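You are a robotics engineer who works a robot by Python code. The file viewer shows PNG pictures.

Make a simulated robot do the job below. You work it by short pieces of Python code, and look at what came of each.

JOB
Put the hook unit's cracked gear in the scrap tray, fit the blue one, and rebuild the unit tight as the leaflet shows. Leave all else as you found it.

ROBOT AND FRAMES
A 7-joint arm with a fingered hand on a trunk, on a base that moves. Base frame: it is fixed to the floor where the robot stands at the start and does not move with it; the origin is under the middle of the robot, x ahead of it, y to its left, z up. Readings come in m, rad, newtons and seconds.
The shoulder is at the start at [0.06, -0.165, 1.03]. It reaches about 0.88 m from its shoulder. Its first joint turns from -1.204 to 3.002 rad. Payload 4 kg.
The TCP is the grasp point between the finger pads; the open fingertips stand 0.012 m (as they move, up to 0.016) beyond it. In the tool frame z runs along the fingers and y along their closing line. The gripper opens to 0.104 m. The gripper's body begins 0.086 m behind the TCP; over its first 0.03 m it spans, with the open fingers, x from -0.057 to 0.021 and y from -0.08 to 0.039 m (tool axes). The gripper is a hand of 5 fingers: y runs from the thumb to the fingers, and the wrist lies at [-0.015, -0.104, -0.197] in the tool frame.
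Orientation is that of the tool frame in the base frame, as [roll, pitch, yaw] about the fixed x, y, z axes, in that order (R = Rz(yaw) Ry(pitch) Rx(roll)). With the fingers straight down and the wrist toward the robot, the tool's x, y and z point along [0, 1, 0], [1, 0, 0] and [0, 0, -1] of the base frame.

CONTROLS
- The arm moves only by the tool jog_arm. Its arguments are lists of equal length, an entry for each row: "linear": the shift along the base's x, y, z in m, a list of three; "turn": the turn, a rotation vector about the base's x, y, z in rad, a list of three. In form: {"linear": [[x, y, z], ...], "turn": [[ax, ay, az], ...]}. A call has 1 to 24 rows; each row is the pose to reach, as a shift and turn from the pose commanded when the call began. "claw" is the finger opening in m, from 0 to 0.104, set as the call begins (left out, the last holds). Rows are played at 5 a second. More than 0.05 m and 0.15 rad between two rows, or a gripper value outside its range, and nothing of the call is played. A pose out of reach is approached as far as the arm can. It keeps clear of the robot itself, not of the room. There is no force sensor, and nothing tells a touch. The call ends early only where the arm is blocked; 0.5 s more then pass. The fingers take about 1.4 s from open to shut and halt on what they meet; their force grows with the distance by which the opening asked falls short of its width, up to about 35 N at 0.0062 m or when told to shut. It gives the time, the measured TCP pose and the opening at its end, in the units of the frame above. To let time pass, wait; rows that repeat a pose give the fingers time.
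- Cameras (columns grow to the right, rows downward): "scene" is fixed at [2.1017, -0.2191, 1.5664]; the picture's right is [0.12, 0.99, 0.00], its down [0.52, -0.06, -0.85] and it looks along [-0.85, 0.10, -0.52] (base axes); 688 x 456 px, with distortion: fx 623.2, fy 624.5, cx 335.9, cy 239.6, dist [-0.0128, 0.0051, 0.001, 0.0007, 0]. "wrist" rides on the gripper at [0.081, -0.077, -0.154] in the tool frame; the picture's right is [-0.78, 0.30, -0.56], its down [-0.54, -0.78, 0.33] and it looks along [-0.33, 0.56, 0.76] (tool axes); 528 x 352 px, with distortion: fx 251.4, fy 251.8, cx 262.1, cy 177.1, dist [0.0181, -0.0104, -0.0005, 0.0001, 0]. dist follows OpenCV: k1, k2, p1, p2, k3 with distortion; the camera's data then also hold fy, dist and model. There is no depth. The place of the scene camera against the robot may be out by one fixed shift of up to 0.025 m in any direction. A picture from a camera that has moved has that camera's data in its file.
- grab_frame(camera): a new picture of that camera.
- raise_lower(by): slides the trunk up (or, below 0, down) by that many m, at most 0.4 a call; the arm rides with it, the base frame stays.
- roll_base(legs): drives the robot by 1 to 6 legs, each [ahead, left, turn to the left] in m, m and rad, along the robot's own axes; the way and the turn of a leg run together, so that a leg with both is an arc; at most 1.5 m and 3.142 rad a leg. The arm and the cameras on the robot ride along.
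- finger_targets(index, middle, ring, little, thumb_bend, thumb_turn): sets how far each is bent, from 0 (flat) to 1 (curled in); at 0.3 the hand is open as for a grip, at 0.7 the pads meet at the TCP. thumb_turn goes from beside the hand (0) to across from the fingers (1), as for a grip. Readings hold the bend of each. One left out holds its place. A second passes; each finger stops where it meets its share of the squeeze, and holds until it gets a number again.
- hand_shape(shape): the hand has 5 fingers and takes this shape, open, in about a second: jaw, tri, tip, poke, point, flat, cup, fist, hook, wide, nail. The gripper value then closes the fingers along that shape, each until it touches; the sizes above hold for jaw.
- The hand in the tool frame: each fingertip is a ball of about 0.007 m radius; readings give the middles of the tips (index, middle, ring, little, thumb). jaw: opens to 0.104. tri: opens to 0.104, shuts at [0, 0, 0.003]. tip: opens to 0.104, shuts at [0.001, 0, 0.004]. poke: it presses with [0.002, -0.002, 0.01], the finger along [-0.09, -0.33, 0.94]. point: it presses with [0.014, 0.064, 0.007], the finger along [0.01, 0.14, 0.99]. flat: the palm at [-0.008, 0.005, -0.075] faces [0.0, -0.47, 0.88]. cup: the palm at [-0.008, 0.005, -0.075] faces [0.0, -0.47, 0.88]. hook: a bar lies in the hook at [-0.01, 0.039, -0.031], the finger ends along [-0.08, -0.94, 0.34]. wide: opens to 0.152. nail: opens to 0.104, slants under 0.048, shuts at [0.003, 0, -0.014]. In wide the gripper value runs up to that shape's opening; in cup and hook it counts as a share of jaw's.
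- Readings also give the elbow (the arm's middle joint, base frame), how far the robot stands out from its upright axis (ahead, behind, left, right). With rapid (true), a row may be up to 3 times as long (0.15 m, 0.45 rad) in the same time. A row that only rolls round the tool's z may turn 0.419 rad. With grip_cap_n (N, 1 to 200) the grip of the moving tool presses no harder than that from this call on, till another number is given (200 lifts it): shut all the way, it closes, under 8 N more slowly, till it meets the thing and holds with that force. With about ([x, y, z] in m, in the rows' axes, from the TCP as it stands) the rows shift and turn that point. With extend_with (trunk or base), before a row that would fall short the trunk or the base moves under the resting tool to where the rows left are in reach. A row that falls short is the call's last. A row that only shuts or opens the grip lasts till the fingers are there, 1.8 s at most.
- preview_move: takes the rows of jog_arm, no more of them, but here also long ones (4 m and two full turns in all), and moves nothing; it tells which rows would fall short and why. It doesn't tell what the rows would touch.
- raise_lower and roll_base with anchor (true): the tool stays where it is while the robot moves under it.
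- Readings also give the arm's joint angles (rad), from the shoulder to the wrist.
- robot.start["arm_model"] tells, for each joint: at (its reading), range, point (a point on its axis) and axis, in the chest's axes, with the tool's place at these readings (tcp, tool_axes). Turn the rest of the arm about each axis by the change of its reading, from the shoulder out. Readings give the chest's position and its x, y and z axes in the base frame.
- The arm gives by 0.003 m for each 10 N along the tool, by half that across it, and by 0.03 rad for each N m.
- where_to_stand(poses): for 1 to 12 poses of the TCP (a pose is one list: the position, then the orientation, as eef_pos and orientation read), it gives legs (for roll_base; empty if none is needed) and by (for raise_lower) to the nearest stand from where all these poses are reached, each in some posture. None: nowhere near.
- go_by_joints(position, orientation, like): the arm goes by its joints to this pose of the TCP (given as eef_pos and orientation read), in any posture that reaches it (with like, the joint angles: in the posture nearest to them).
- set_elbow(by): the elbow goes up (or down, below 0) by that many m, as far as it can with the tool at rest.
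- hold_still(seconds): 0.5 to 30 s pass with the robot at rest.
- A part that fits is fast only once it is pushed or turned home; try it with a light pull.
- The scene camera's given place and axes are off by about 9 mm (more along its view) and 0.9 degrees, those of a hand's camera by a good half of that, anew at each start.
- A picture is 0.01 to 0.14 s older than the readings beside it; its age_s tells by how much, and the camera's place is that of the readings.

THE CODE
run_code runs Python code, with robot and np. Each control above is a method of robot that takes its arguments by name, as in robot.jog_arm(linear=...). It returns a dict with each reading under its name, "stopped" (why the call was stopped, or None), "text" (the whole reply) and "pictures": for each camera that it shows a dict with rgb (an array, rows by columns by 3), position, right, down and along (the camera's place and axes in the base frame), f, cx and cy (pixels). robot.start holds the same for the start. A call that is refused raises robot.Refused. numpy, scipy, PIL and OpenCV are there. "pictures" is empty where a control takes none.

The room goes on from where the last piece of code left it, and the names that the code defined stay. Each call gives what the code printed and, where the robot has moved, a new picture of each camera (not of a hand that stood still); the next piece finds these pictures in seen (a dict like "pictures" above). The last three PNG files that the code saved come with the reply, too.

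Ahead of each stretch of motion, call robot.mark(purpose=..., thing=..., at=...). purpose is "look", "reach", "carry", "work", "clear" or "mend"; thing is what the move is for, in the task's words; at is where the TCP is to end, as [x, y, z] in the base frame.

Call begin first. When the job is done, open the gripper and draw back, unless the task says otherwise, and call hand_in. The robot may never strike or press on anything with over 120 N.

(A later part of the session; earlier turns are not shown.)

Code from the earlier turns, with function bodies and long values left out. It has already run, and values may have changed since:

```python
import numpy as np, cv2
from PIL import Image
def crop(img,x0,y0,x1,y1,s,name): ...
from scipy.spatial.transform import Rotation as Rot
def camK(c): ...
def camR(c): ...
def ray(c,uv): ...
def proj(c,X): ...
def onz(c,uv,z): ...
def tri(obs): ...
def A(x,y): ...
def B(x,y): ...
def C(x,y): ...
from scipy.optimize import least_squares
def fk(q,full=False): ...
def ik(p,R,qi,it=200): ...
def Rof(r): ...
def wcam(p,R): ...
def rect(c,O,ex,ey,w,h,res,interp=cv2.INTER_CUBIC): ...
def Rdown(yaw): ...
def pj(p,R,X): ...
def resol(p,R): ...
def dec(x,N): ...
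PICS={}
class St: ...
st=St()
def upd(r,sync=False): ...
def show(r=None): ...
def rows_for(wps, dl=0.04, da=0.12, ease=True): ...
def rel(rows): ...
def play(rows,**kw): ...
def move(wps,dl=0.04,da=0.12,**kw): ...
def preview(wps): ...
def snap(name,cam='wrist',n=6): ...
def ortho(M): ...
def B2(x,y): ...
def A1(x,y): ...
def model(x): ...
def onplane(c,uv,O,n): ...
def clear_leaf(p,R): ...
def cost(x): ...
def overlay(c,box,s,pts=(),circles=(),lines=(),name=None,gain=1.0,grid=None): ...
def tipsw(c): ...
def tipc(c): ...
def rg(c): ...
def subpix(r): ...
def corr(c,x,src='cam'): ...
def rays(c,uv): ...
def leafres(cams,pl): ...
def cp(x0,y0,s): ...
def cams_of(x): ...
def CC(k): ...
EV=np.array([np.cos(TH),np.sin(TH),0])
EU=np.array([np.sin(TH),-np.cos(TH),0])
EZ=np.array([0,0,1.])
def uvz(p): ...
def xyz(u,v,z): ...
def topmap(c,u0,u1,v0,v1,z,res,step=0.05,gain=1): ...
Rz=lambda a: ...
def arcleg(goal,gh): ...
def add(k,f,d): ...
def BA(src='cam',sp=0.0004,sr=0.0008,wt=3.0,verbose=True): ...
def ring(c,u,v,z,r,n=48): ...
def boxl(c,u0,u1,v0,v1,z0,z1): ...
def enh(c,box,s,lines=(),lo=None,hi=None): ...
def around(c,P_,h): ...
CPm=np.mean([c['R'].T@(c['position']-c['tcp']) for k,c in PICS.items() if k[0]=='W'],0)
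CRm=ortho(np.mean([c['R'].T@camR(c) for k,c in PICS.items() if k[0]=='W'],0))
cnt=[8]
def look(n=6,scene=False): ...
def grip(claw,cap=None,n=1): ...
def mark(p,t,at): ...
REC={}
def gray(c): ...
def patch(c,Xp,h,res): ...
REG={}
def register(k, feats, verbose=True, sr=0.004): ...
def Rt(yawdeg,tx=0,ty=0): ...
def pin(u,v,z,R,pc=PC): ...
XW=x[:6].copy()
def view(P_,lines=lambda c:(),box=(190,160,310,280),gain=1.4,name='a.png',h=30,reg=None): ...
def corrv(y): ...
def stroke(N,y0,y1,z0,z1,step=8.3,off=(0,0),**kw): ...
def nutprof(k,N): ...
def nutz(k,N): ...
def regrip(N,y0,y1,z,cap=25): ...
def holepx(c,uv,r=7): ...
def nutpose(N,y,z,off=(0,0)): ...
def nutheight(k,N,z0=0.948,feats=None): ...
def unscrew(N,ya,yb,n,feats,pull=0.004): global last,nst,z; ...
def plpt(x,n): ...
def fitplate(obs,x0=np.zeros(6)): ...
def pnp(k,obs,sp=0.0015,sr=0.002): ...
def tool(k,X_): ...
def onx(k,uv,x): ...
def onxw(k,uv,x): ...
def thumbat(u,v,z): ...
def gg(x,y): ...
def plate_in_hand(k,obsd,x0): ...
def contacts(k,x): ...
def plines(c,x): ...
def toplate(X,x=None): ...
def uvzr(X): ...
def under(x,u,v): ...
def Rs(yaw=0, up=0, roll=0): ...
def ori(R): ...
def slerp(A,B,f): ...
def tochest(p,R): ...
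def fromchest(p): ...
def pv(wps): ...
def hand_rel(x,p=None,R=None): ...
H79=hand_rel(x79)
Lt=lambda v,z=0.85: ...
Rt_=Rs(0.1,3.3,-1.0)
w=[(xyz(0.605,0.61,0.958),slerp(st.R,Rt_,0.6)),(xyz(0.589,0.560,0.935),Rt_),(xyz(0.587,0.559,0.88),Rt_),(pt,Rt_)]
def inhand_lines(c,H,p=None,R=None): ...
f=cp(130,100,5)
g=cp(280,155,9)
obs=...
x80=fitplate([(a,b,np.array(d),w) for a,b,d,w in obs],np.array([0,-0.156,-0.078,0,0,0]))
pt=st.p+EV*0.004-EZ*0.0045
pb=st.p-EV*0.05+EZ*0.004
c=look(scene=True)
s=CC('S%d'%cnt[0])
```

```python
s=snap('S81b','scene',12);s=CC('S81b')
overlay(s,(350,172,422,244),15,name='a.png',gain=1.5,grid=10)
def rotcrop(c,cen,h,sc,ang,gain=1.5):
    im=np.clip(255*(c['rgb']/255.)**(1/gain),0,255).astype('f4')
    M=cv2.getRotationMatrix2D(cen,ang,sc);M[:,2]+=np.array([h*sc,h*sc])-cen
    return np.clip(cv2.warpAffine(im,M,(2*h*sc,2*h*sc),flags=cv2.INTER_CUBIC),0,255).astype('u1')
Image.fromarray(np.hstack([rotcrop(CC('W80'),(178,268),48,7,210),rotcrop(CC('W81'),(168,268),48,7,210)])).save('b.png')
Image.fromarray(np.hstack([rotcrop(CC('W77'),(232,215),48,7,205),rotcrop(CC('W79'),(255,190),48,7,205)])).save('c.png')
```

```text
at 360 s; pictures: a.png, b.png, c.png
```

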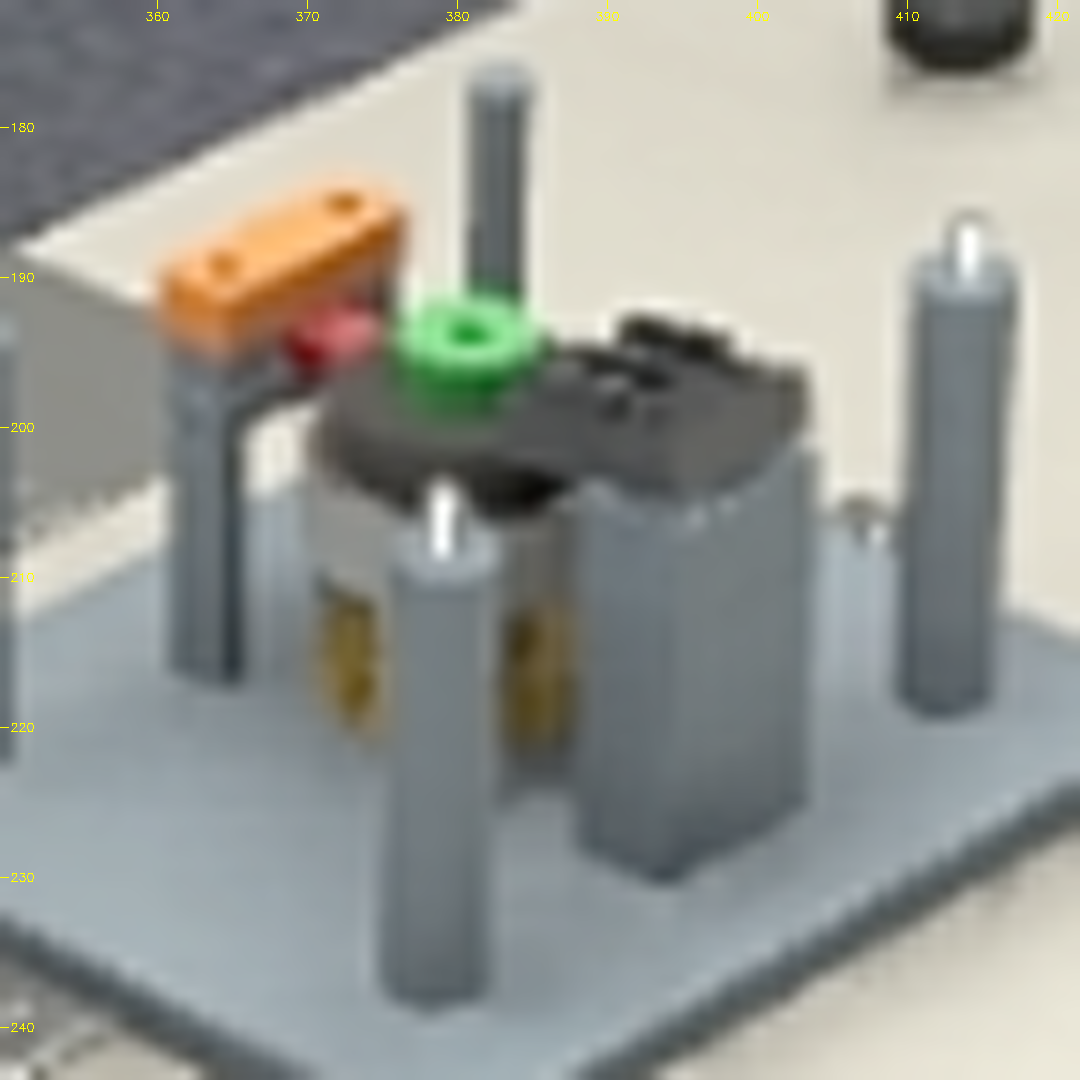

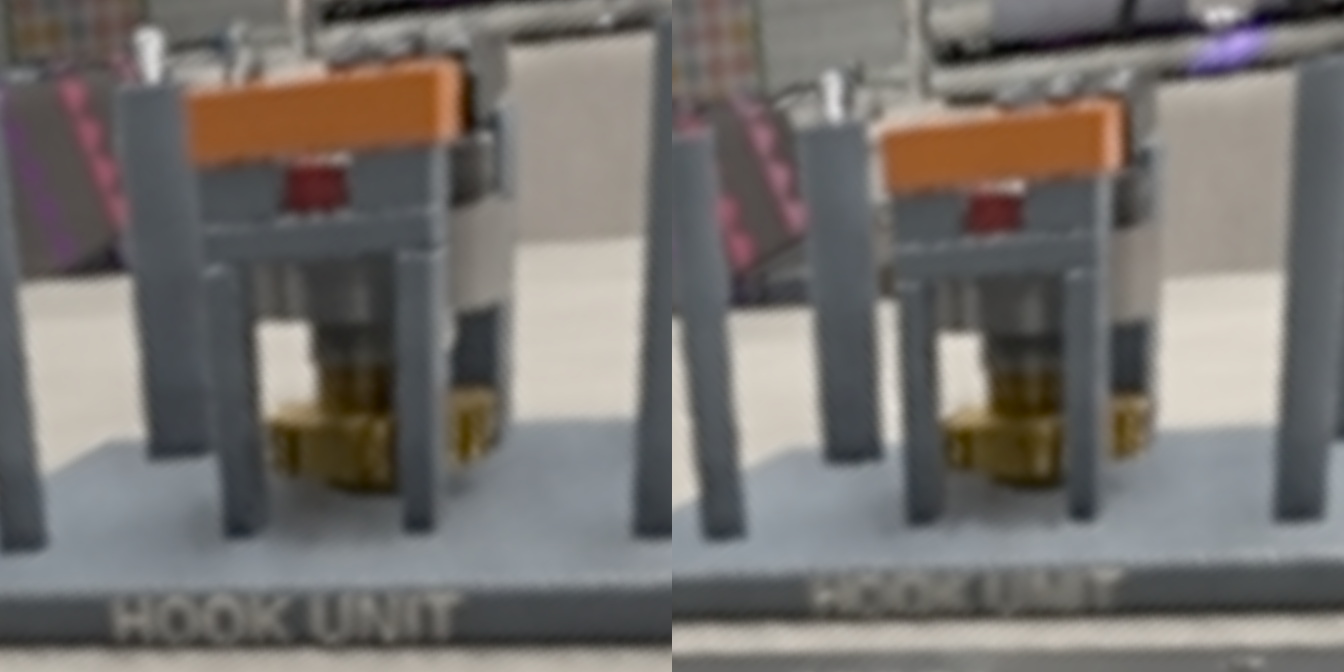

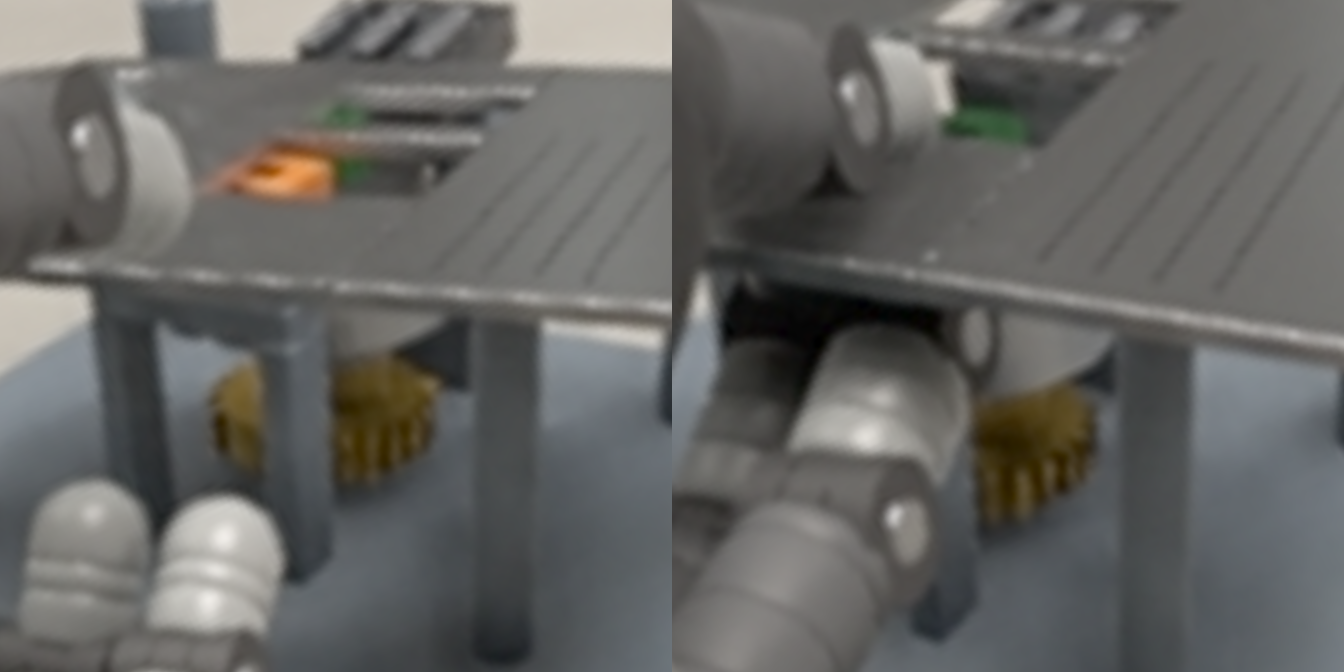

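```python
def front(c,v,u0,u1,z0,z1,res=0.00015,gain=1.6,step=0.005):
    us=np.arange(u0,u1,res);zs=np.arange(z1,z0,-res)
    U,Z=np.meshgrid(us,zs);X=xyz(0,v,0)[None]+U.ravel()[:,None]*EU+Z.ravel()[:,None]*EZ
    uv=proj(c,X).reshape(len(zs),len(us),2).astype('f4')
    im=cv2.remap(np.clip(255*(c['rgb']/255.)**(1/gain),0,255).astype('f4'),uv[...,0],uv[...,1],cv2.INTER_CUBIC);im=np.clip(im,0,255).astype('u1')
    for z in np.arange(np.ceil(z0/step)*step,z1,step):
        y=int((z1-z)/res);cv2.line(im,(0,y),(10,y),(255,255,0),1);cv2.putText(im,'%d'%round(z*1e3),(12,y+4),0,0.4,(255,255,0),1)
    for u in np.arange(np.ceil(u0/0.01)*0.01,u1,0.01):
        x=int((u-u0)/res);cv2.line(im,(x,0),(x,10),(255,255,0),1);cv2.putText(im,'%d'%round(u*1e3),(x-12,22),0,0.4,(255,255,0),1)
    return im
c80=CC('W80')
Image.fromarray(np.hstack([front(c80,0.7453,0.545,0.63,0.85,0.945),front(c80,0.703,0.545,0.63,0.85,0.945)])).save('a.png')
c81=CC('W81')
Image.fromarray(np.hstack([front(c81,0.7453,0.545,0.63,0.85,0.945),front(c81,0.703,0.545,0.63,0.85,0.945)])).save('b.png')
print([k for k in PICS])
```

```text
['S1', 'W1', 'W2', 'S2', 'W3', 'W4', 'S4', 'S5', 'W5', 'W6', 'S6', 'W7', 'W8', 'S8', 'W9', 'S9', 'W10', 'W11', 'S11', 'W12', 'S12', 'W13', 'S13', 'W14', 'S14', 'W15', 'W16', 'S16', 'W17', 'S17', 'W18', 'S18', 'W19', 'S19', 'W20', 'S20', 'W21', 'W22', 'S22', 'W23', 'W24', 'S24', 'W25', 'W26', 'W27', 'W28', 'S28', 'W29', 'S29', 'W30', 'W31', 'W32', 'S32', 'W33', 'S33', 'W34', 'S34', 'W35', 'S35', 'W36', 'W37', 'S37', 'W38', 'W39', 'S39', 'W40', 'W41', 'W42', 'W43', 'W44', 'W45', 'W46', 'W47', 'S47', 'W48', 'W49', 'S49', 'W50', 'S50', 'W51', 'W52', 'S52', 'W53', 'S53', 'W54', 'S54', 'W55', 'S55', 'W56', 'S56', 'W57', 'S57', 'W58', 'S58', 'W59', 'S59', 'W60', 'W61', 'S61', 'W62', 'S62',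 'W63', 'S63', 'W64', 'S64', 'W65', 'S65', 'W66', 'S66', 'W67', 'S67', 'W68', 'S68', 'W69', 'W70', 'S70', 'W71', 'S71', 'W72', 'S72', 'W73', 'S73', 'W74', 'S74', 'W75', 'S75', 'W76', 'S76', 'W77', 'S77', 'W78', 'S78', 'W79', 'S79', 'W80', 'S80', 'W81', 'S81', 'S81b']
at 360 s; pictures: a.png, b.png
```

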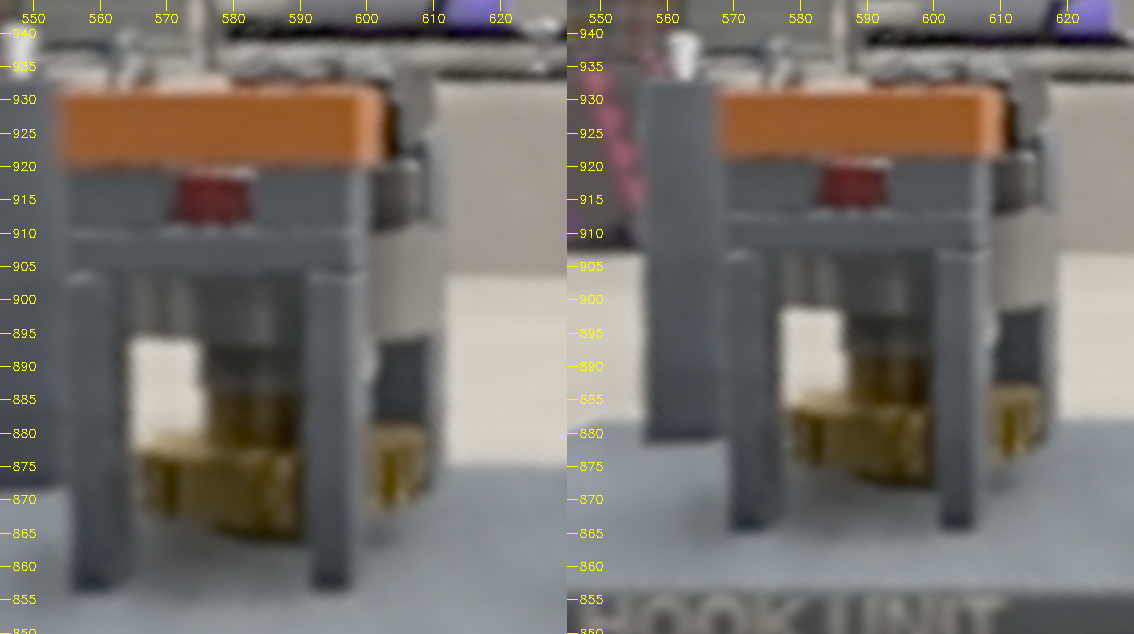

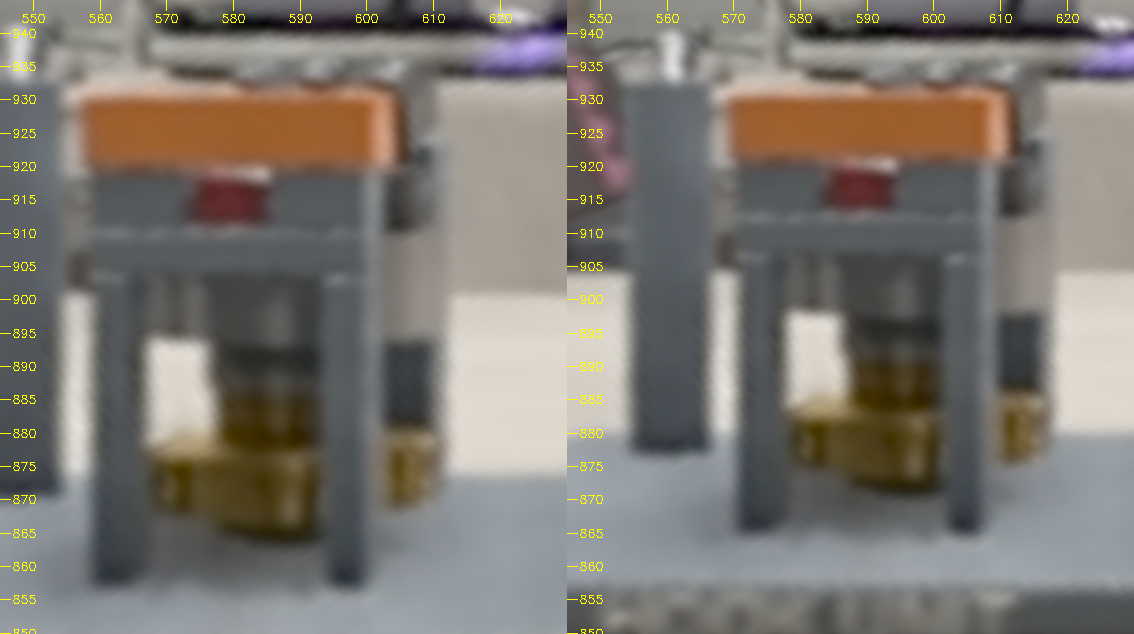

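```python
Rv=Rt(-90,-2)
w=[(xyz(0.587,0.512,0.93),slerp(st.R,Rv,0.1)),(xyz(0.587,0.56,1.0),slerp(st.R,Rv,0.55)),(xyz(0.587,0.631,0.99),Rv)]
print(pv(w))
qn=np.array(st.r['joint angles']);q=qn.copy()
for p,R in rows_for(w,0.04,0.15,False): q,e1,e2=ik(*tochest(p,R),q,60)
print(np.round(q,2),e1,uvz(fromchest(fk(q,True)[2][3])))
for n,p,R in [('dog',(0.587,0.781,0.93),Rv),('gear',(0.587,0.745,0.88),Rt(-90,-2,-20)),('rail',(0.353,0.905,0.87),Rt(0,-2)),('rail-30',(0.353,0.905,0.87),Rt(-30,-2)),('rail-45',(0.353,0.905,0.87),Rt(-45,-2)),('A',(0.44,0.69,0.87),Rt(-70,-2)),('A2',(0.44,0.80,0.87),Rt(-70,-2)),('B',(0.36,0.76,0.87),Rt(-60,-2)),('behind',(0.587,0.88,0.87),Rt(-90,-2)),('behind',(0.5,0.88,0.87),Rt(-70,-2)),('long',(0.244,0.82,0.87),Rt(-45,-2))]:
    qq,e1,e2=ik(*tochest(xyz(*p)-EV*0.15,R),q);print(n,np.round(qq,2),round(e1*1e3),round(e2,2))
```

```text
would fall short: row 2, 3 (row 2: joint 5 at its end (1 is at the shoulder); short by 0.057 m and 0.628 rad; another posture of the arm reaches the l
[ 1.32  0.76 -1.78  1.74 -2.16  1.83 -0.51] 7.845995050644457e-09 [0.7251 0.4481 1.2953]
dog [ 1.36  0.67 -2.02  1.62 -2.11  1.63 -0.43] 0 0.0
gear [ 1.26  0.55 -2.03  1.35 -1.9   1.66 -0.72] 0 0.0
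rail [ 1.19  0.33 -1.93  1.27 -2.64  0.85 -1.55] 0 0.0
rail-30 [ 1.22  0.16 -2.    1.13 -2.47  1.17 -1.15] 0 0.0
rail-45 [ 1.2   0.06 -1.98  1.   -2.36  1.29 -1.03] 0 0.0
A [ 1.25  0.33 -2.18  1.77 -2.23  1.65 -0.19] 0 0.0
A2 [ 1.25  0.29 -2.06  1.42 -2.22  1.55 -0.51] 0 0.0
B [ 1.24  0.14 -2.11  1.48 -2.24  1.59 -0.46] 0 0.0
behind [ 1.2   0.41 -1.92  0.99 -2.13  1.46 -0.72] 0 0.0
behind [ 1.22  0.33 -1.97  1.14 -2.25  1.42 -0.78] 0 0.0
long [ 1.16 -0.13 -2.    1.07 -2.34  1.49 -0.84] 0 0.0
at 360 s; pictures: scene, wrist
```

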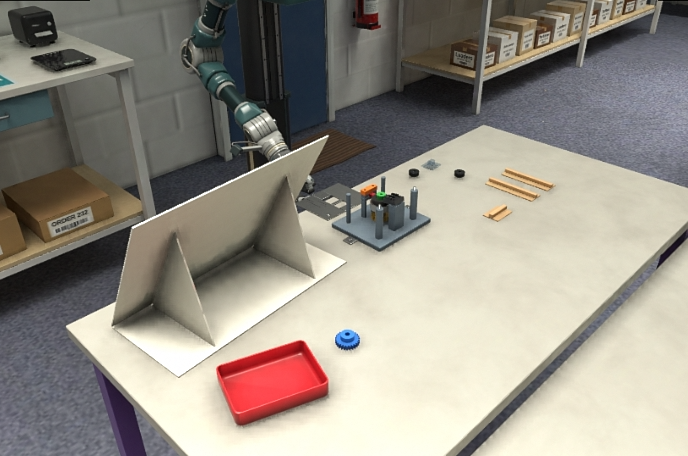

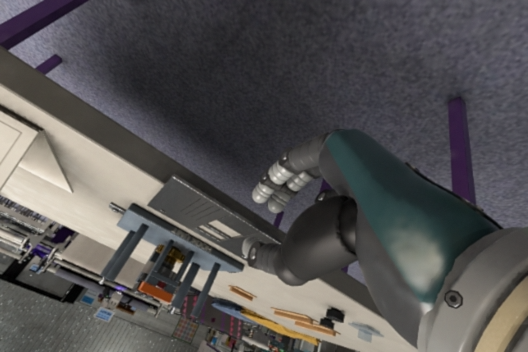

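```python
p0=xyz(0.587,0.51,0.97);R0=st.R
print(pv([(p0,R0)]))
qa=qn.copy()
for p,R in rows_for([(p0,R0)],0.03,0.15,False): qa,e1,e2=ik(*tochest(p,R),qa,15)
print(np.round(qa,2))
for tgt in [(0.587,0.631,1.02)]:
    qg,e1,e2=ik(*tochest(xyz(*tgt),Rv),q,40);print(np.round(qg,2),e1)
    for f_ in np.linspace(0,1,11):
        t,R_,pts,_=fk(qa+f_*(qg-qa),True);print(uvz(fromchest(t)),'wrist',uvz(fromchest(pts[5])),'elbow',uvz(fromchest(pts[3])))
```

```text
every row is in reach
[-0.7  -0.01  0.24  2.23 -2.73  0.59 -0.34]
[ 1.42  0.77 -1.83  1.78 -2.09  1.84 -0.51] 7.9020259611145e-09
[0.587 0.51  0.97 ] wrist [0.5705 0.307  1.0625] elbow [ 0.5081 -0.0064  1.0887]
[0.4785 0.5796 0.9951] wrist [0.5257 0.3764 1.0759] elbow [0.5304 0.0566 1.0527]
[0.3749 0.6134 1.0276] wrist [0.48   0.4299 1.1009] elbow [0.5526 0.1252 1.0326]
[0.2898 0.6157 1.05  ] wrist [0.4373 0.4671 1.1288] elbow [0.5747 0.1952 1.0288]
[0.2343 0.5998 1.0519] wrist [0.4018 0.4913 1.1529] elbow [0.5968 0.2627 1.041 ]
[0.2156 0.5818 1.0331] wrist [0.3771 0.508  1.1693] elbow [0.6191 0.3239 1.0676]
[0.2361 0.5743 1.0032] wrist [0.366  0.5233 1.1781] elbow [0.6414 0.3756 1.1065]
[0.2927 0.5823 0.9766] wrist [0.3703 0.5416 1.1824] elbow [0.6637 0.4153 1.1547]
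[0.3775 0.6015 0.9666] wrist [0.3907 0.5645 1.1869] elbow [0.6858 0.4413 1.2088]
[0.4796 0.6217 0.9812] wrist [0.4265 0.5906 1.1963] elbow [0.7077 0.4528 1.265 ]
[0.587 0.631 1.02 ] wrist [0.4759 0.616  1.2136] elbow [0.7289 0.4501 1.3195]
at 360 s; pictures: scene, wrist
```

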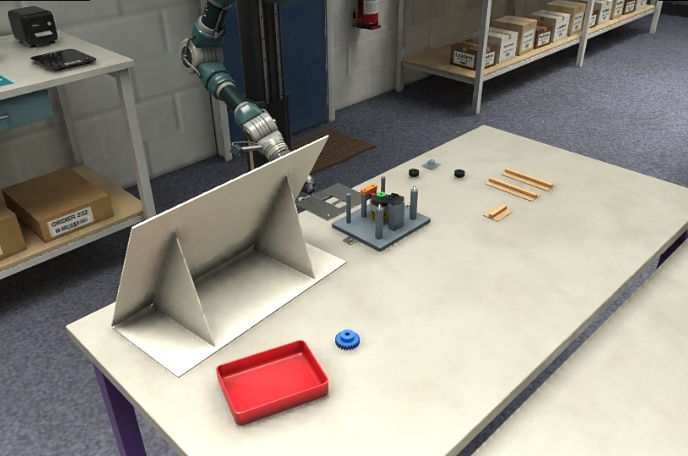

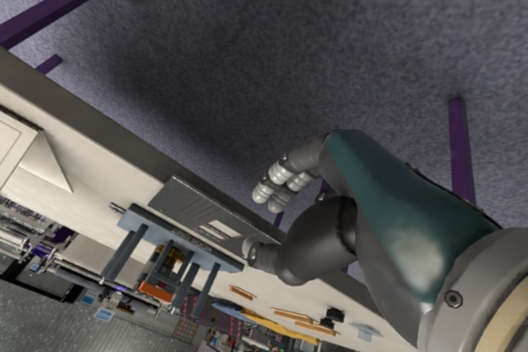

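```python
mark('reach','feed dog',xyz(0.587,0.781,0.93))
r=move([(p0,R0)],dl=0.045)
tgt=xyz(0.587,0.625,1.01)
r=robot.go_by_joints(position=list(map(float,tgt)),orientation=ori(Rv),like=list(map(float,qg)));upd(r,True);show(r)
r=robot.hand_shape(shape='tip');upd(r)
r=robot.roll_base(legs=[[0.15,0,0]]);upd(r,True);show(r);print(r['robot x, y, heading'],uvz(st.p))
c=look(scene=True);s=CC('S%d'%cnt[0])
overlay(c,(130,170,330,352),6,name='a.png',gain=1.4,grid=10)
```

```text
t 361.0 stop None pos [0.7611, -0.1457, 0.9688] err mm [-2.9 -0.9 -1.2] rot err [-0.003 -0.     0.003] gap 0.0302 q [-0.712, -0.01, 0.234, 2.236, -2.724, 0.579, -0.354] elbow [0.3076, -0.4029, 1.0951] chest [0.3209, -0.1826, 1.3627]
t 366.4 stop None pos [0.8535, -0.0745, 1.009] err mm [0. 0. 0.] rot err [0. 0. 0.] gap 0.0302 q [1.393, 0.787, -1.82, 1.819, -2.107, 1.847, -0.476] elbow [0.8058, -0.2959, 1.3125] chest [0.3245, -0.1817, 1.3626]
t 369.5 stop None pos [0.9717, 0.0185, 1.0099] err mm [0. 0. 0.] rot err [0. 0. 0.] gap 0.0992 q [1.393, 0.787, -1.82, 1.815, -2.107, 1.847, -0.48] elbow [0.9216, -0.2029, 1.3112] chest [0.4401, -0.0885, 1.3634]
[0.4358, -0.0895, 0.671] [0.5875 0.7742 1.0099]
W82 cmd [0.5875 0.7742 1.0099] eef-cmd [0. 0. 0.] cam-cmd [-0.8 -2.7 -0.5] rot [-2. -0. -0.] gap 0.0992 tips [0.0003, 0.0586, 0.0017] [-0.0002, -0.0597, 0.0023]
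at 369 s; pictures: scene, wrist, a.png
```

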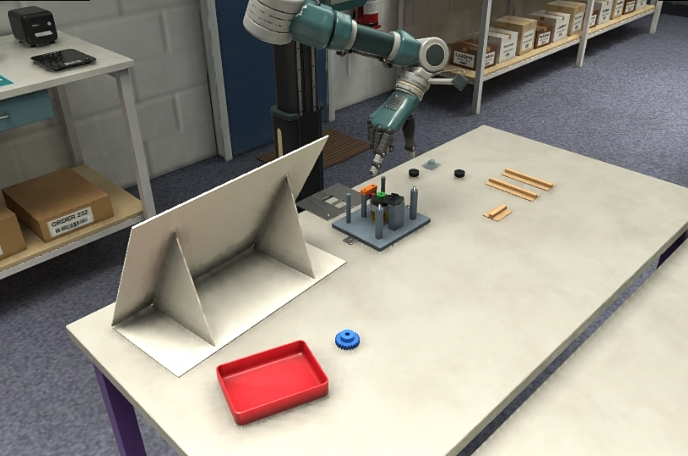

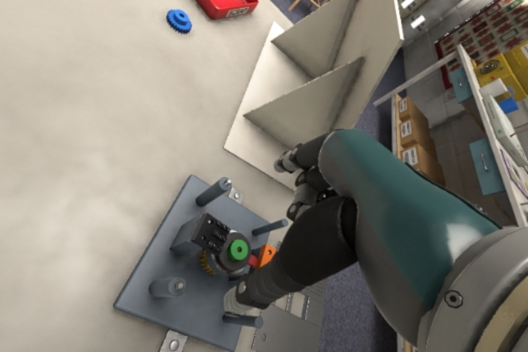

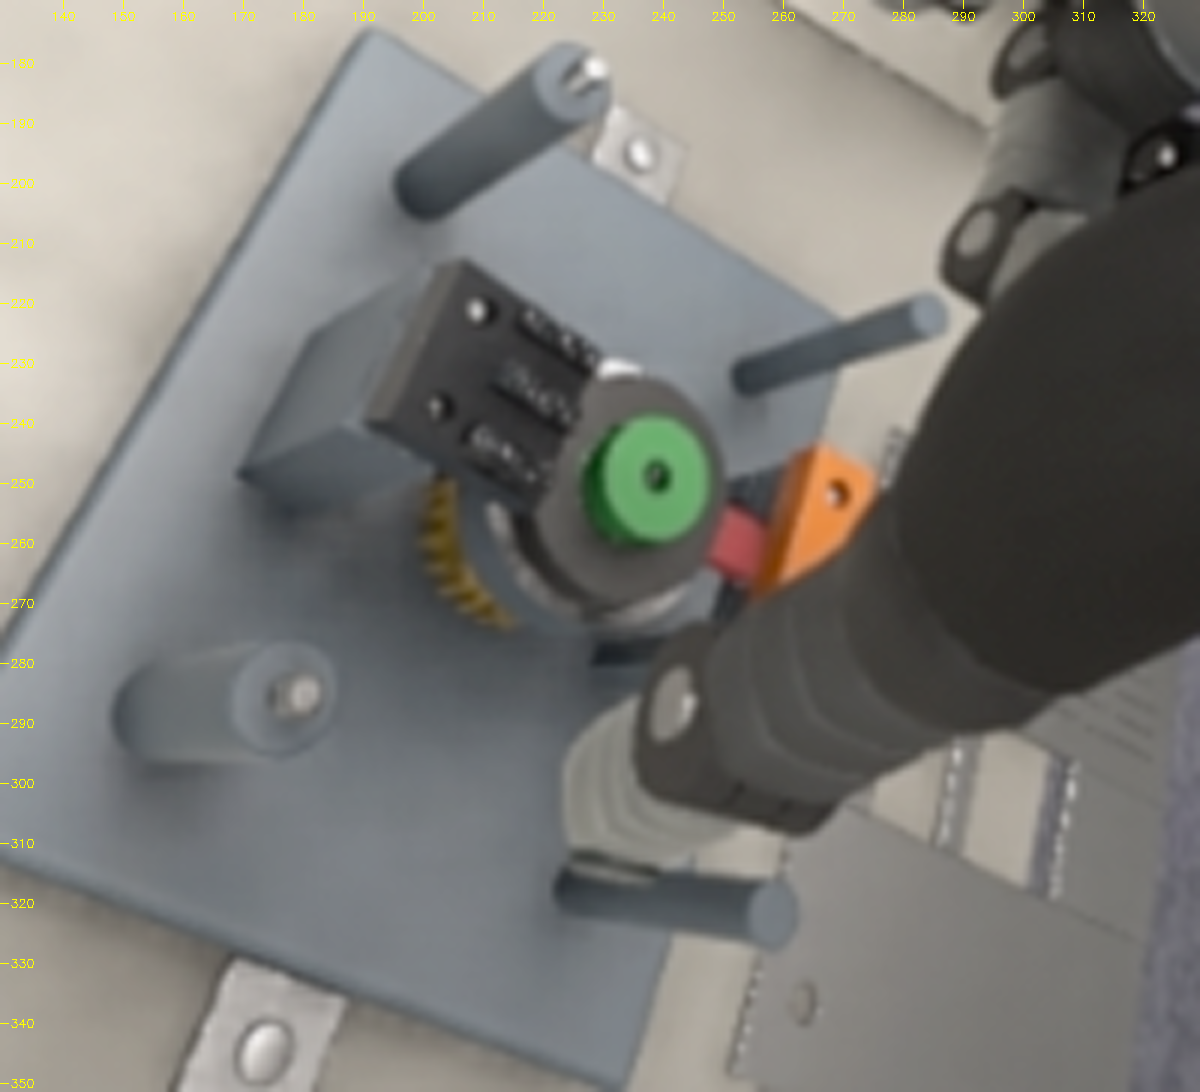

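```python
s=CC('S81b');g=cp(350,172,15)
for n,a,b in [('pR',(224.6,183),g(445,545)),('pL',(176.8,285.6),g(966,270)),('fL',(258.3,321.7),g(500,82)),('fR',(284,222.3),(348.0,193.8)),('sR',(228.7,180.7),g(443,487)),('sL',(179.8,285.2),g(970,222)),('bob',(239,249),g(470,333)),('barR',(269.2,251.8),g(226,263))]:
    X,res=tri([(c,a),(s,b)]);print(n,uvz(X),res,uvz(onz(c,a,0.9315)))
```

```text
pR [0.6427 0.7913 0.9316] [array([-0.4,  0. ]), array([-0.2, -0.1])] [0.643  0.7909 0.9315]
pL [0.5305 0.7909 0.9313] [array([-0.6,  0.1]), array([-0.2, -0.1])] [0.5307 0.7905 0.9315]
fL [0.5308 0.7006 0.9301] [array([-0.6,  0. ]), array([-0.2, -0.2])] [0.5308 0.7009 0.9315]
fR [0.6424 0.7008 0.9302] [array([-0.2,  0. ]), array([-0.1, -0.1])] [0.6418 0.7013 0.9315]
sR [0.6425 0.7907 0.9404] [array([-0.3,  0. ]), array([-0.1, -0.1])] [0.6485 0.7877 0.9315]
sL [0.5305 0.791  0.9392] [array([-0.7,  0.1]), array([-0.2, -0.1])] [0.5319 0.7882 0.9315]
bob [0.5866 0.745  0.9258] [array([-0.8,  0. ]), array([-0.3, -0.2])] [0.5849 0.7468 0.9315]
barR [0.5997 0.7093 0.9287] [array([-0.4,  0. ]), array([-0.2, -0.2])] [0.5988 0.7104 0.9315]
at 369 s; pictures: none, as the robot has not moved
```

```python
from scipy.ndimage import map_coordinates,gaussian_filter
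U0=np.array([0.587,0.7453]);ZP=0.9313;ZB=0.8594
POSTS=[(-0.056,0.046,0.008),(0.056,0.046,0.008),(-0.056,-0.0444,0.005),(0.056,-0.0444,0.005)]
def W(du,dv,z): return xyz(U0[0]+du,U0[1]+dv,z)
def cyl_samples(c,C,r,z0,z1,top=True,sides=True,bottom=False,n=28,tag=0):
    # returns points X, tangents T
    X=[];T=[];cam=np.array(c['position']);d=cam-C;d[2]=0;D=np.linalg.norm(d);d/=D
    if sides and D>r*1.05:
        a=np.arccos(r/D)
        for sg in(1,-1):
            e=Rz(sg*a)@d
            for z in np.linspace(z0,z1,max(2,int((z1-z0)/0.003)))[1:-1]: X.append(np.array([C[0],C[1],z])+r*e);T.append(EZ)
    for t in np.linspace(0,2*np.pi,n,endpoint=False):
        e=np.array([np.cos(t),np.sin(t),0]);tt=np.array([-e[1],e[0],0])
        if top: X.append(np.array([C[0],C[1],z1])+r*e);T.append(tt)
        if bottom and e@d>0.3: X.append(np.array([C[0],C[1],z0])+r*e);T.append(tt)
    return X,T
def edge_search(c,X,T,rng=2.5,thr=0.012):
    if '_lg' not in c: c['_lg']=gaussian_filter(np.log(c['rgb'].astype('f4')+15),(0.6,0.6,0))
    X=np.array(X);T=np.array(T);a=proj(c,X);b=proj(c,X+T*1e-3);t=b-a;t/=np.linalg.norm(t,axis=1)[:,None]+1e-9;n=np.c_[-t[:,1],t[:,0]]
    ss=np.arange(-rng-0.25,rng+0.26,0.25);G=0
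    for ch in range(3):
        P=0
        for o in(-0.7,0,0.7):
            q=a[:,None]+ss[None,:,None]*n[:,None]+o*t[:,None];P=P+map_coordinates(c['_lg'][...,ch],[q[...,1],q[...,0]],order=3 if False else 1,mode='nearest')/3
        G=G+((P[:,4:]-P[:,:-4]))**2
    G=np.sqrt(G/3);s2=ss[2:-2];Gw=G*np.exp(-(s2/(rng*1.2))**2)[None];i=Gw.argmax(1);N=np.arange(len(a))
    ok=(i>0)&(i<len(s2)-1)&(G[N,i]>thr)&(a[:,0]>3)&(a[:,0]<c['rgb'].shape[1]-4)&(a[:,1]>3)&(a[:,1]<c['rgb'].shape[0]-4)
    i=np.clip(i,1,len(s2)-2);y0,y1,y2=G[N,i-1],G[N,i],G[N,i+1];off=np.clip(0.5*(y0-y2)/(y0-2*y1+y2-1e-9),-1,1)
    return a+(s2[i]+off*0.25)[:,None]*n,n,ok,G[N,i]
def handmask(c,uv):
    # crude: body, thumb and fingers as capsules in the tool frame
    k=c['tips'];out=np.zeros(len(uv),bool);cam=PICS_cam(c)
    th=np.array(k[4]);ix=np.array(k[0])
    segs=[(th,th+[-0.003,-0.011,-0.022],0.011),(th+[-0.003,-0.011,-0.022],np.array([-0.005,-0.04,-0.07]),0.016),(np.array([-0.005,-0.036,-0.06]),np.array([-0.01,-0.04,-0.12]),0.024),(ix,ix+[0,0.012,-0.012],0.010),(ix+[0,0.012,-0.012],np.array([0,0.04,-0.07]),0.016),(np.array([-0.01,0,-0.032]),np.array([-0.01,0.033,-0.03]),0.012),(np.array([-0.01,0.02,-0.075]),np.array([-0.02,-0.09,-0.18]),0.035)]
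    for a,b,r in segs:
        for f_ in np.linspace(0,1,10):
            P=cam[0]+cam[1]@(a+f_*(b-a));d=(P-np.array(c['position']))@np.array(c['along'])
            if d>0.02: out|=np.linalg.norm(uv-proj(c,P)[0],axis=1)<r*251/d
    return out
def PICS_cam(c):
    Mn=camR(c)@Rot.from_rotvec(XW[3:]).as_matrix().T;pos=np.array(c['position'])-Mn@XW[:3];Rr=Mn@CRm.T;return pos-Rr@CPm,Rr
def hidden(c,X,boxes):
    cam=np.array(c['position']);X=np.array(X);out=np.zeros(len(X),bool)
    for f_ in np.linspace(0.01,0.5,40):
        P=X+f_*(cam-X);u=(P-xyz(0,0,0))@EU;v=(P-xyz(0,0,0))@EV;z=P[:,2]
        for u0,u1,v0,v1,z1 in boxes: out|=(u>u0)&(u<u1)&(v>v0)&(v<v1)&(z<z1)
    return out
OCC=[(0.562,0.612,0.70,0.80,0.936)]
def post_model(c):
    X=[];T=[]
    for du,dv,r in POSTS:
        a,b=cyl_samples(c,W(du,dv,0),r,ZB,ZP,bottom=True,n=24 if r>0.006 else 16);X+=a;T+=b
    X=np.array(X);T=np.array(T);k=~hidden(c,X,OCC)
    if 'tips' in c and c['f']<400: k&=~handmask(c,proj(c,X))
    return X[k],T[k]
def ereg(k,model=post_model,init=None,sp=0.003,sr=0.003,verbose=True):
    c0=CC(k);c0['_lg']=gaussian_filter(np.log(c0['rgb'].astype('f4')+15),(0.6,0.6,0));x=np.zeros(6) if init is None else init
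    for rng in(4,3,2,1.3,1.0):
        c=corr(c0,x);X,T=model(c);q,n,ok,g=edge_search(c,X,T,rng);X,q,n,w=X[ok],q[ok],n[ok],np.clip(g[ok]/0.08,0.2,1)
        f=lambda x:np.r_[w*((proj(corr(c0,x),X)-q)*n).sum(1)/(0.25*rng),x[:3]/sp,x[3:]/sr]
        o=least_squares(f,x,loss='cauchy',x_scale=0.001);x=o.x
    c=corr(c0,x);c['tcpr'],c['Rr']=PICS_cam(c);c['edges']=(X,q);c['x']=x;REG[k]=c
    e=((proj(c,X)-q)*n).sum(1)
    if verbose: print(k,'n',len(X),'med',round(float(np.median(abs(e))),2),'tcp',uvz(c['tcpr']),'-cmd',np.round(uvz(c['tcpr']-c['cmd'][0])*1e3,1),'rot',np.round(uvz(Rot.from_matrix(c['Rr']@c['cmd'][1].T).as_rotvec())*1e3))
    return c
c=ereg('W82')
overlay(c,(130,170,330,352),6,pts=c['edges'][1],lines=[ring(c,U0[0]+a,U0[1]+b,z,r) for a,b,r in POSTS for z in(ZP,ZB)],name='a.png',gain=1.4)
Image.fromarray(np.hstack([topmap(c,0.555,0.62,0.695,0.805,z,0.00015,0.01,1.8) for z in (0.931,0.925,0.92)])).save('b.png')
```

```text
Traceback (most recent call last):
  File "code114", line 68, in <module>
    c=ereg('W82')
  File "code114", line 61, in ereg
    c=corr(c0,x);X,T=model(c);q,n,ok,g=edge_search(c,X,T,rng);X,q,n,w=X[ok],q[ok],n[ok],np.clip(g[ok]/0.08,0.2,1)
                                       ~~~~~~~~~~~^^^^^^^^^^^
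  File "code114", line 21, in edge_search
    X=np.array(X);T=np.array(T);a=proj(c,X);b=proj(c,X+T*1e-3);t=b-a;t/=np.linalg.norm(t,axis=1)[:,None]+1e-9;n=np.c_[-t[:,1],t[:,0]]
                                  ~~~~^^^^^
  File "code2", line 12, in proj
    uv,_=cv2.projectPoints(Xc,np.zeros(3),np.zeros(3),camK(c),np.array(c['dist'],float)); return uv[:,0]
                                                                                                 ~~^^^^^
TypeError: 'NoneType' object is not subscriptable
at 369 s; pictures: none, as the robot has not moved
```

```python
c=CC('W82');X=[];T=[]
for du,dv,r in POSTS:
    a,b=cyl_samples(c,W(du,dv,0),r,ZB,ZP,bottom=True,n=24 if r>0.006 else 16);X+=a;T+=b
X=np.array(X);print(X.shape,hidden(c,X,OCC).sum(),handmask(c,proj(c,X)).sum())
print(PICS_cam(c),c['tips'])
```

```text
(279, 3) 20 279
(array([0.9691, 0.0174, 1.0094]), array([[ 0.7853,  0.6189,  0.0165],
       [ 0.6192, -0.7849, -0.0251],
       [-0.0026,  0.0299, -0.9995]])) [[0.0003, 0.0586, 0.0017], [-0.0086, -0.0042, -0.0467], [-0.0255, -0.0065, -0.0565], [-0.0367, -0.0085, -0.0626], [-0.0002, -0.0597, 0.0023]]
at 369 s; pictures: none, as the robot has not moved
```

```python
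def handmask(c,uv):
    k=c['tips'];out=np.zeros(len(uv),bool);cam=PICS_cam(c)
    th=np.array(k[4]);ix=np.array(k[0])
    segs=[(th,th+[-0.003,-0.008,-0.022],0.011),(th+[-0.003,-0.008,-0.022],np.array([-0.005,-0.04,-0.07]),0.015),(np.array([-0.005,-0.036,-0.06]),np.array([-0.01,-0.04,-0.10]),0.024),(ix,ix+[0,0.012,-0.012],0.010),(ix+[0,0.012,-0.012],np.array([0,0.04,-0.07]),0.016),(np.array([-0.01,0,-0.032]),np.array([-0.01,0.033,-0.03]),0.012),(np.array([-0.01,0.02,-0.075]),np.array([-0.015,-0.04,-0.12]),0.03)]
    for a,b,r in segs:
        for f_ in np.linspace(0,1,10):
            P=cam[0]+cam[1]@(a+f_*(b-a));d=(P-np.array(c['position']))@np.array(c['along'])
            if d>0.07: out|=np.linalg.norm(uv-proj(c,P)[0],axis=1)<r*251/d
    return out
c=ereg('W82')
overlay(c,(130,170,330,352),6,pts=c['edges'][1],lines=[ring(c,U0[0]+a,U0[1]+b,z,r) for a,b,r in POSTS for z in(ZP,ZB)],name='a.png',gain=1.4)
Image.fromarray(np.hstack([topmap(c,0.555,0.62,0.695,0.805,z,0.00015,0.01,1.8) for z in (0.931,0.925,0.92)])).save('b.png')
```

```text
W82 n 187 med 0.23 tcp [0.5876 0.7727 1.009 ] -cmd [ 0.1 -1.4 -0.9] rot [-0.  7. -5.]
at 369 s; pictures: a.png, b.png
```

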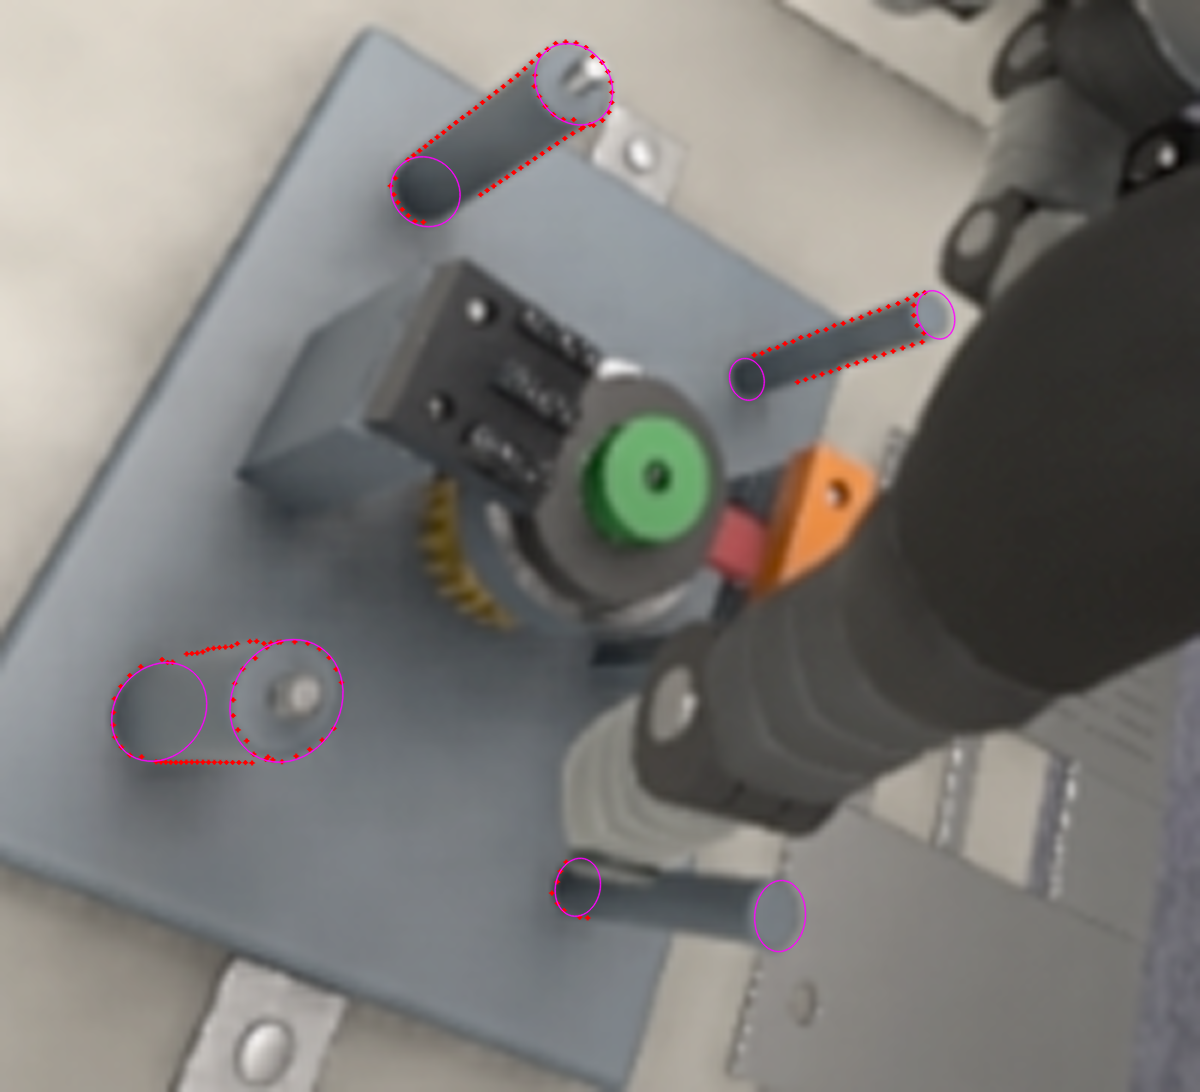

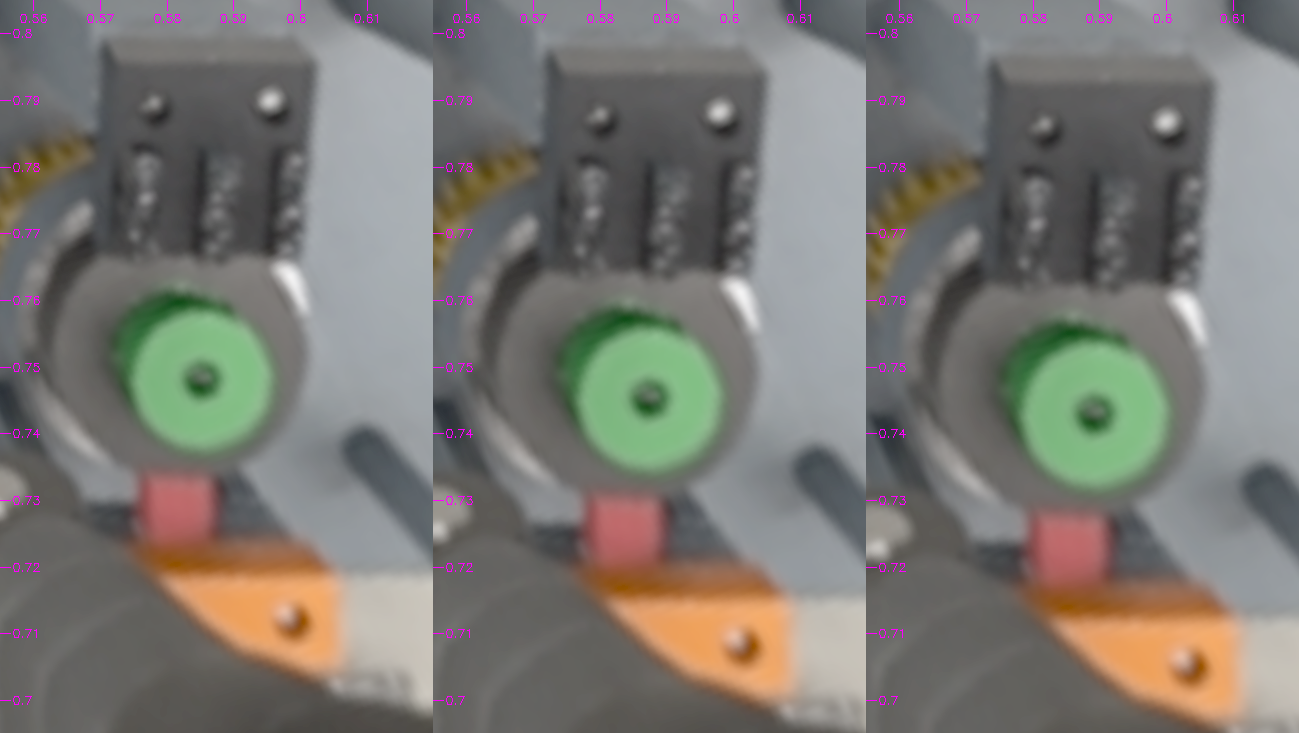

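```python
def tipsR(c): return c['tcpr']+np.array(c['tips'])@c['Rr'].T
def lookreg(scene=True,model=post_model):
    look(scene=scene);return ereg('W%d'%cnt[0],model)
Rv=Rt(-90,-2)
DOG=(0.5865,0.7845,0.9260)
pg=pin(*DOG,Rv)
mark('reach','feed dog',pg)
r=move([(pg+EZ*0.016,Rv)],dl=0.025,claw=0.046,grip_cap_n=20)
c=lookreg()
print([uvz(t) for t in tipsR(c)[[0,4]]])
overlay(c,(150,130,350,340),5,pts=c['edges'][1],name='a.png',gain=1.4)
Image.fromarray(np.hstack([topmap(c,0.555,0.62,0.695,0.805,z,0.00015,0.01,1.8) for z in (0.930,0.925)])).save('b.png')
```

```text
t 370.7 stop None pos [0.978, 0.0239, 0.9457] err mm [-1.7 -0.7  0.7] rot err [-0.002 -0.002  0.002] gap 0.0482 q [1.286, 0.714, -1.862, 1.667, -2.182, 1.733, -0.471] elbow [0.9169, -0.1834, 1.2796] chest [0.4401, -0.0884, 1.3634]
W83 cmd [0.5877 0.7842 0.945 ] eef-cmd [-0.5 -1.7  0.7] cam-cmd [-1.  -2.8 -0.6] rot [-1.  0. -1.] gap 0.0482 tips [0.0002, 0.03, 0.0045] [0.0004, -0.0326, 0.0031]
W83 n 202 med 0.31 tcp [0.5873 0.7814 0.9444] -cmd [-0.4 -2.8 -0.7] rot [13. 13. -1.]
[array([0.6174, 0.7816, 0.9405]), array([0.5548, 0.7819, 0.9406])]
at 371 s; pictures: scene, wrist, a.png, b.png
```

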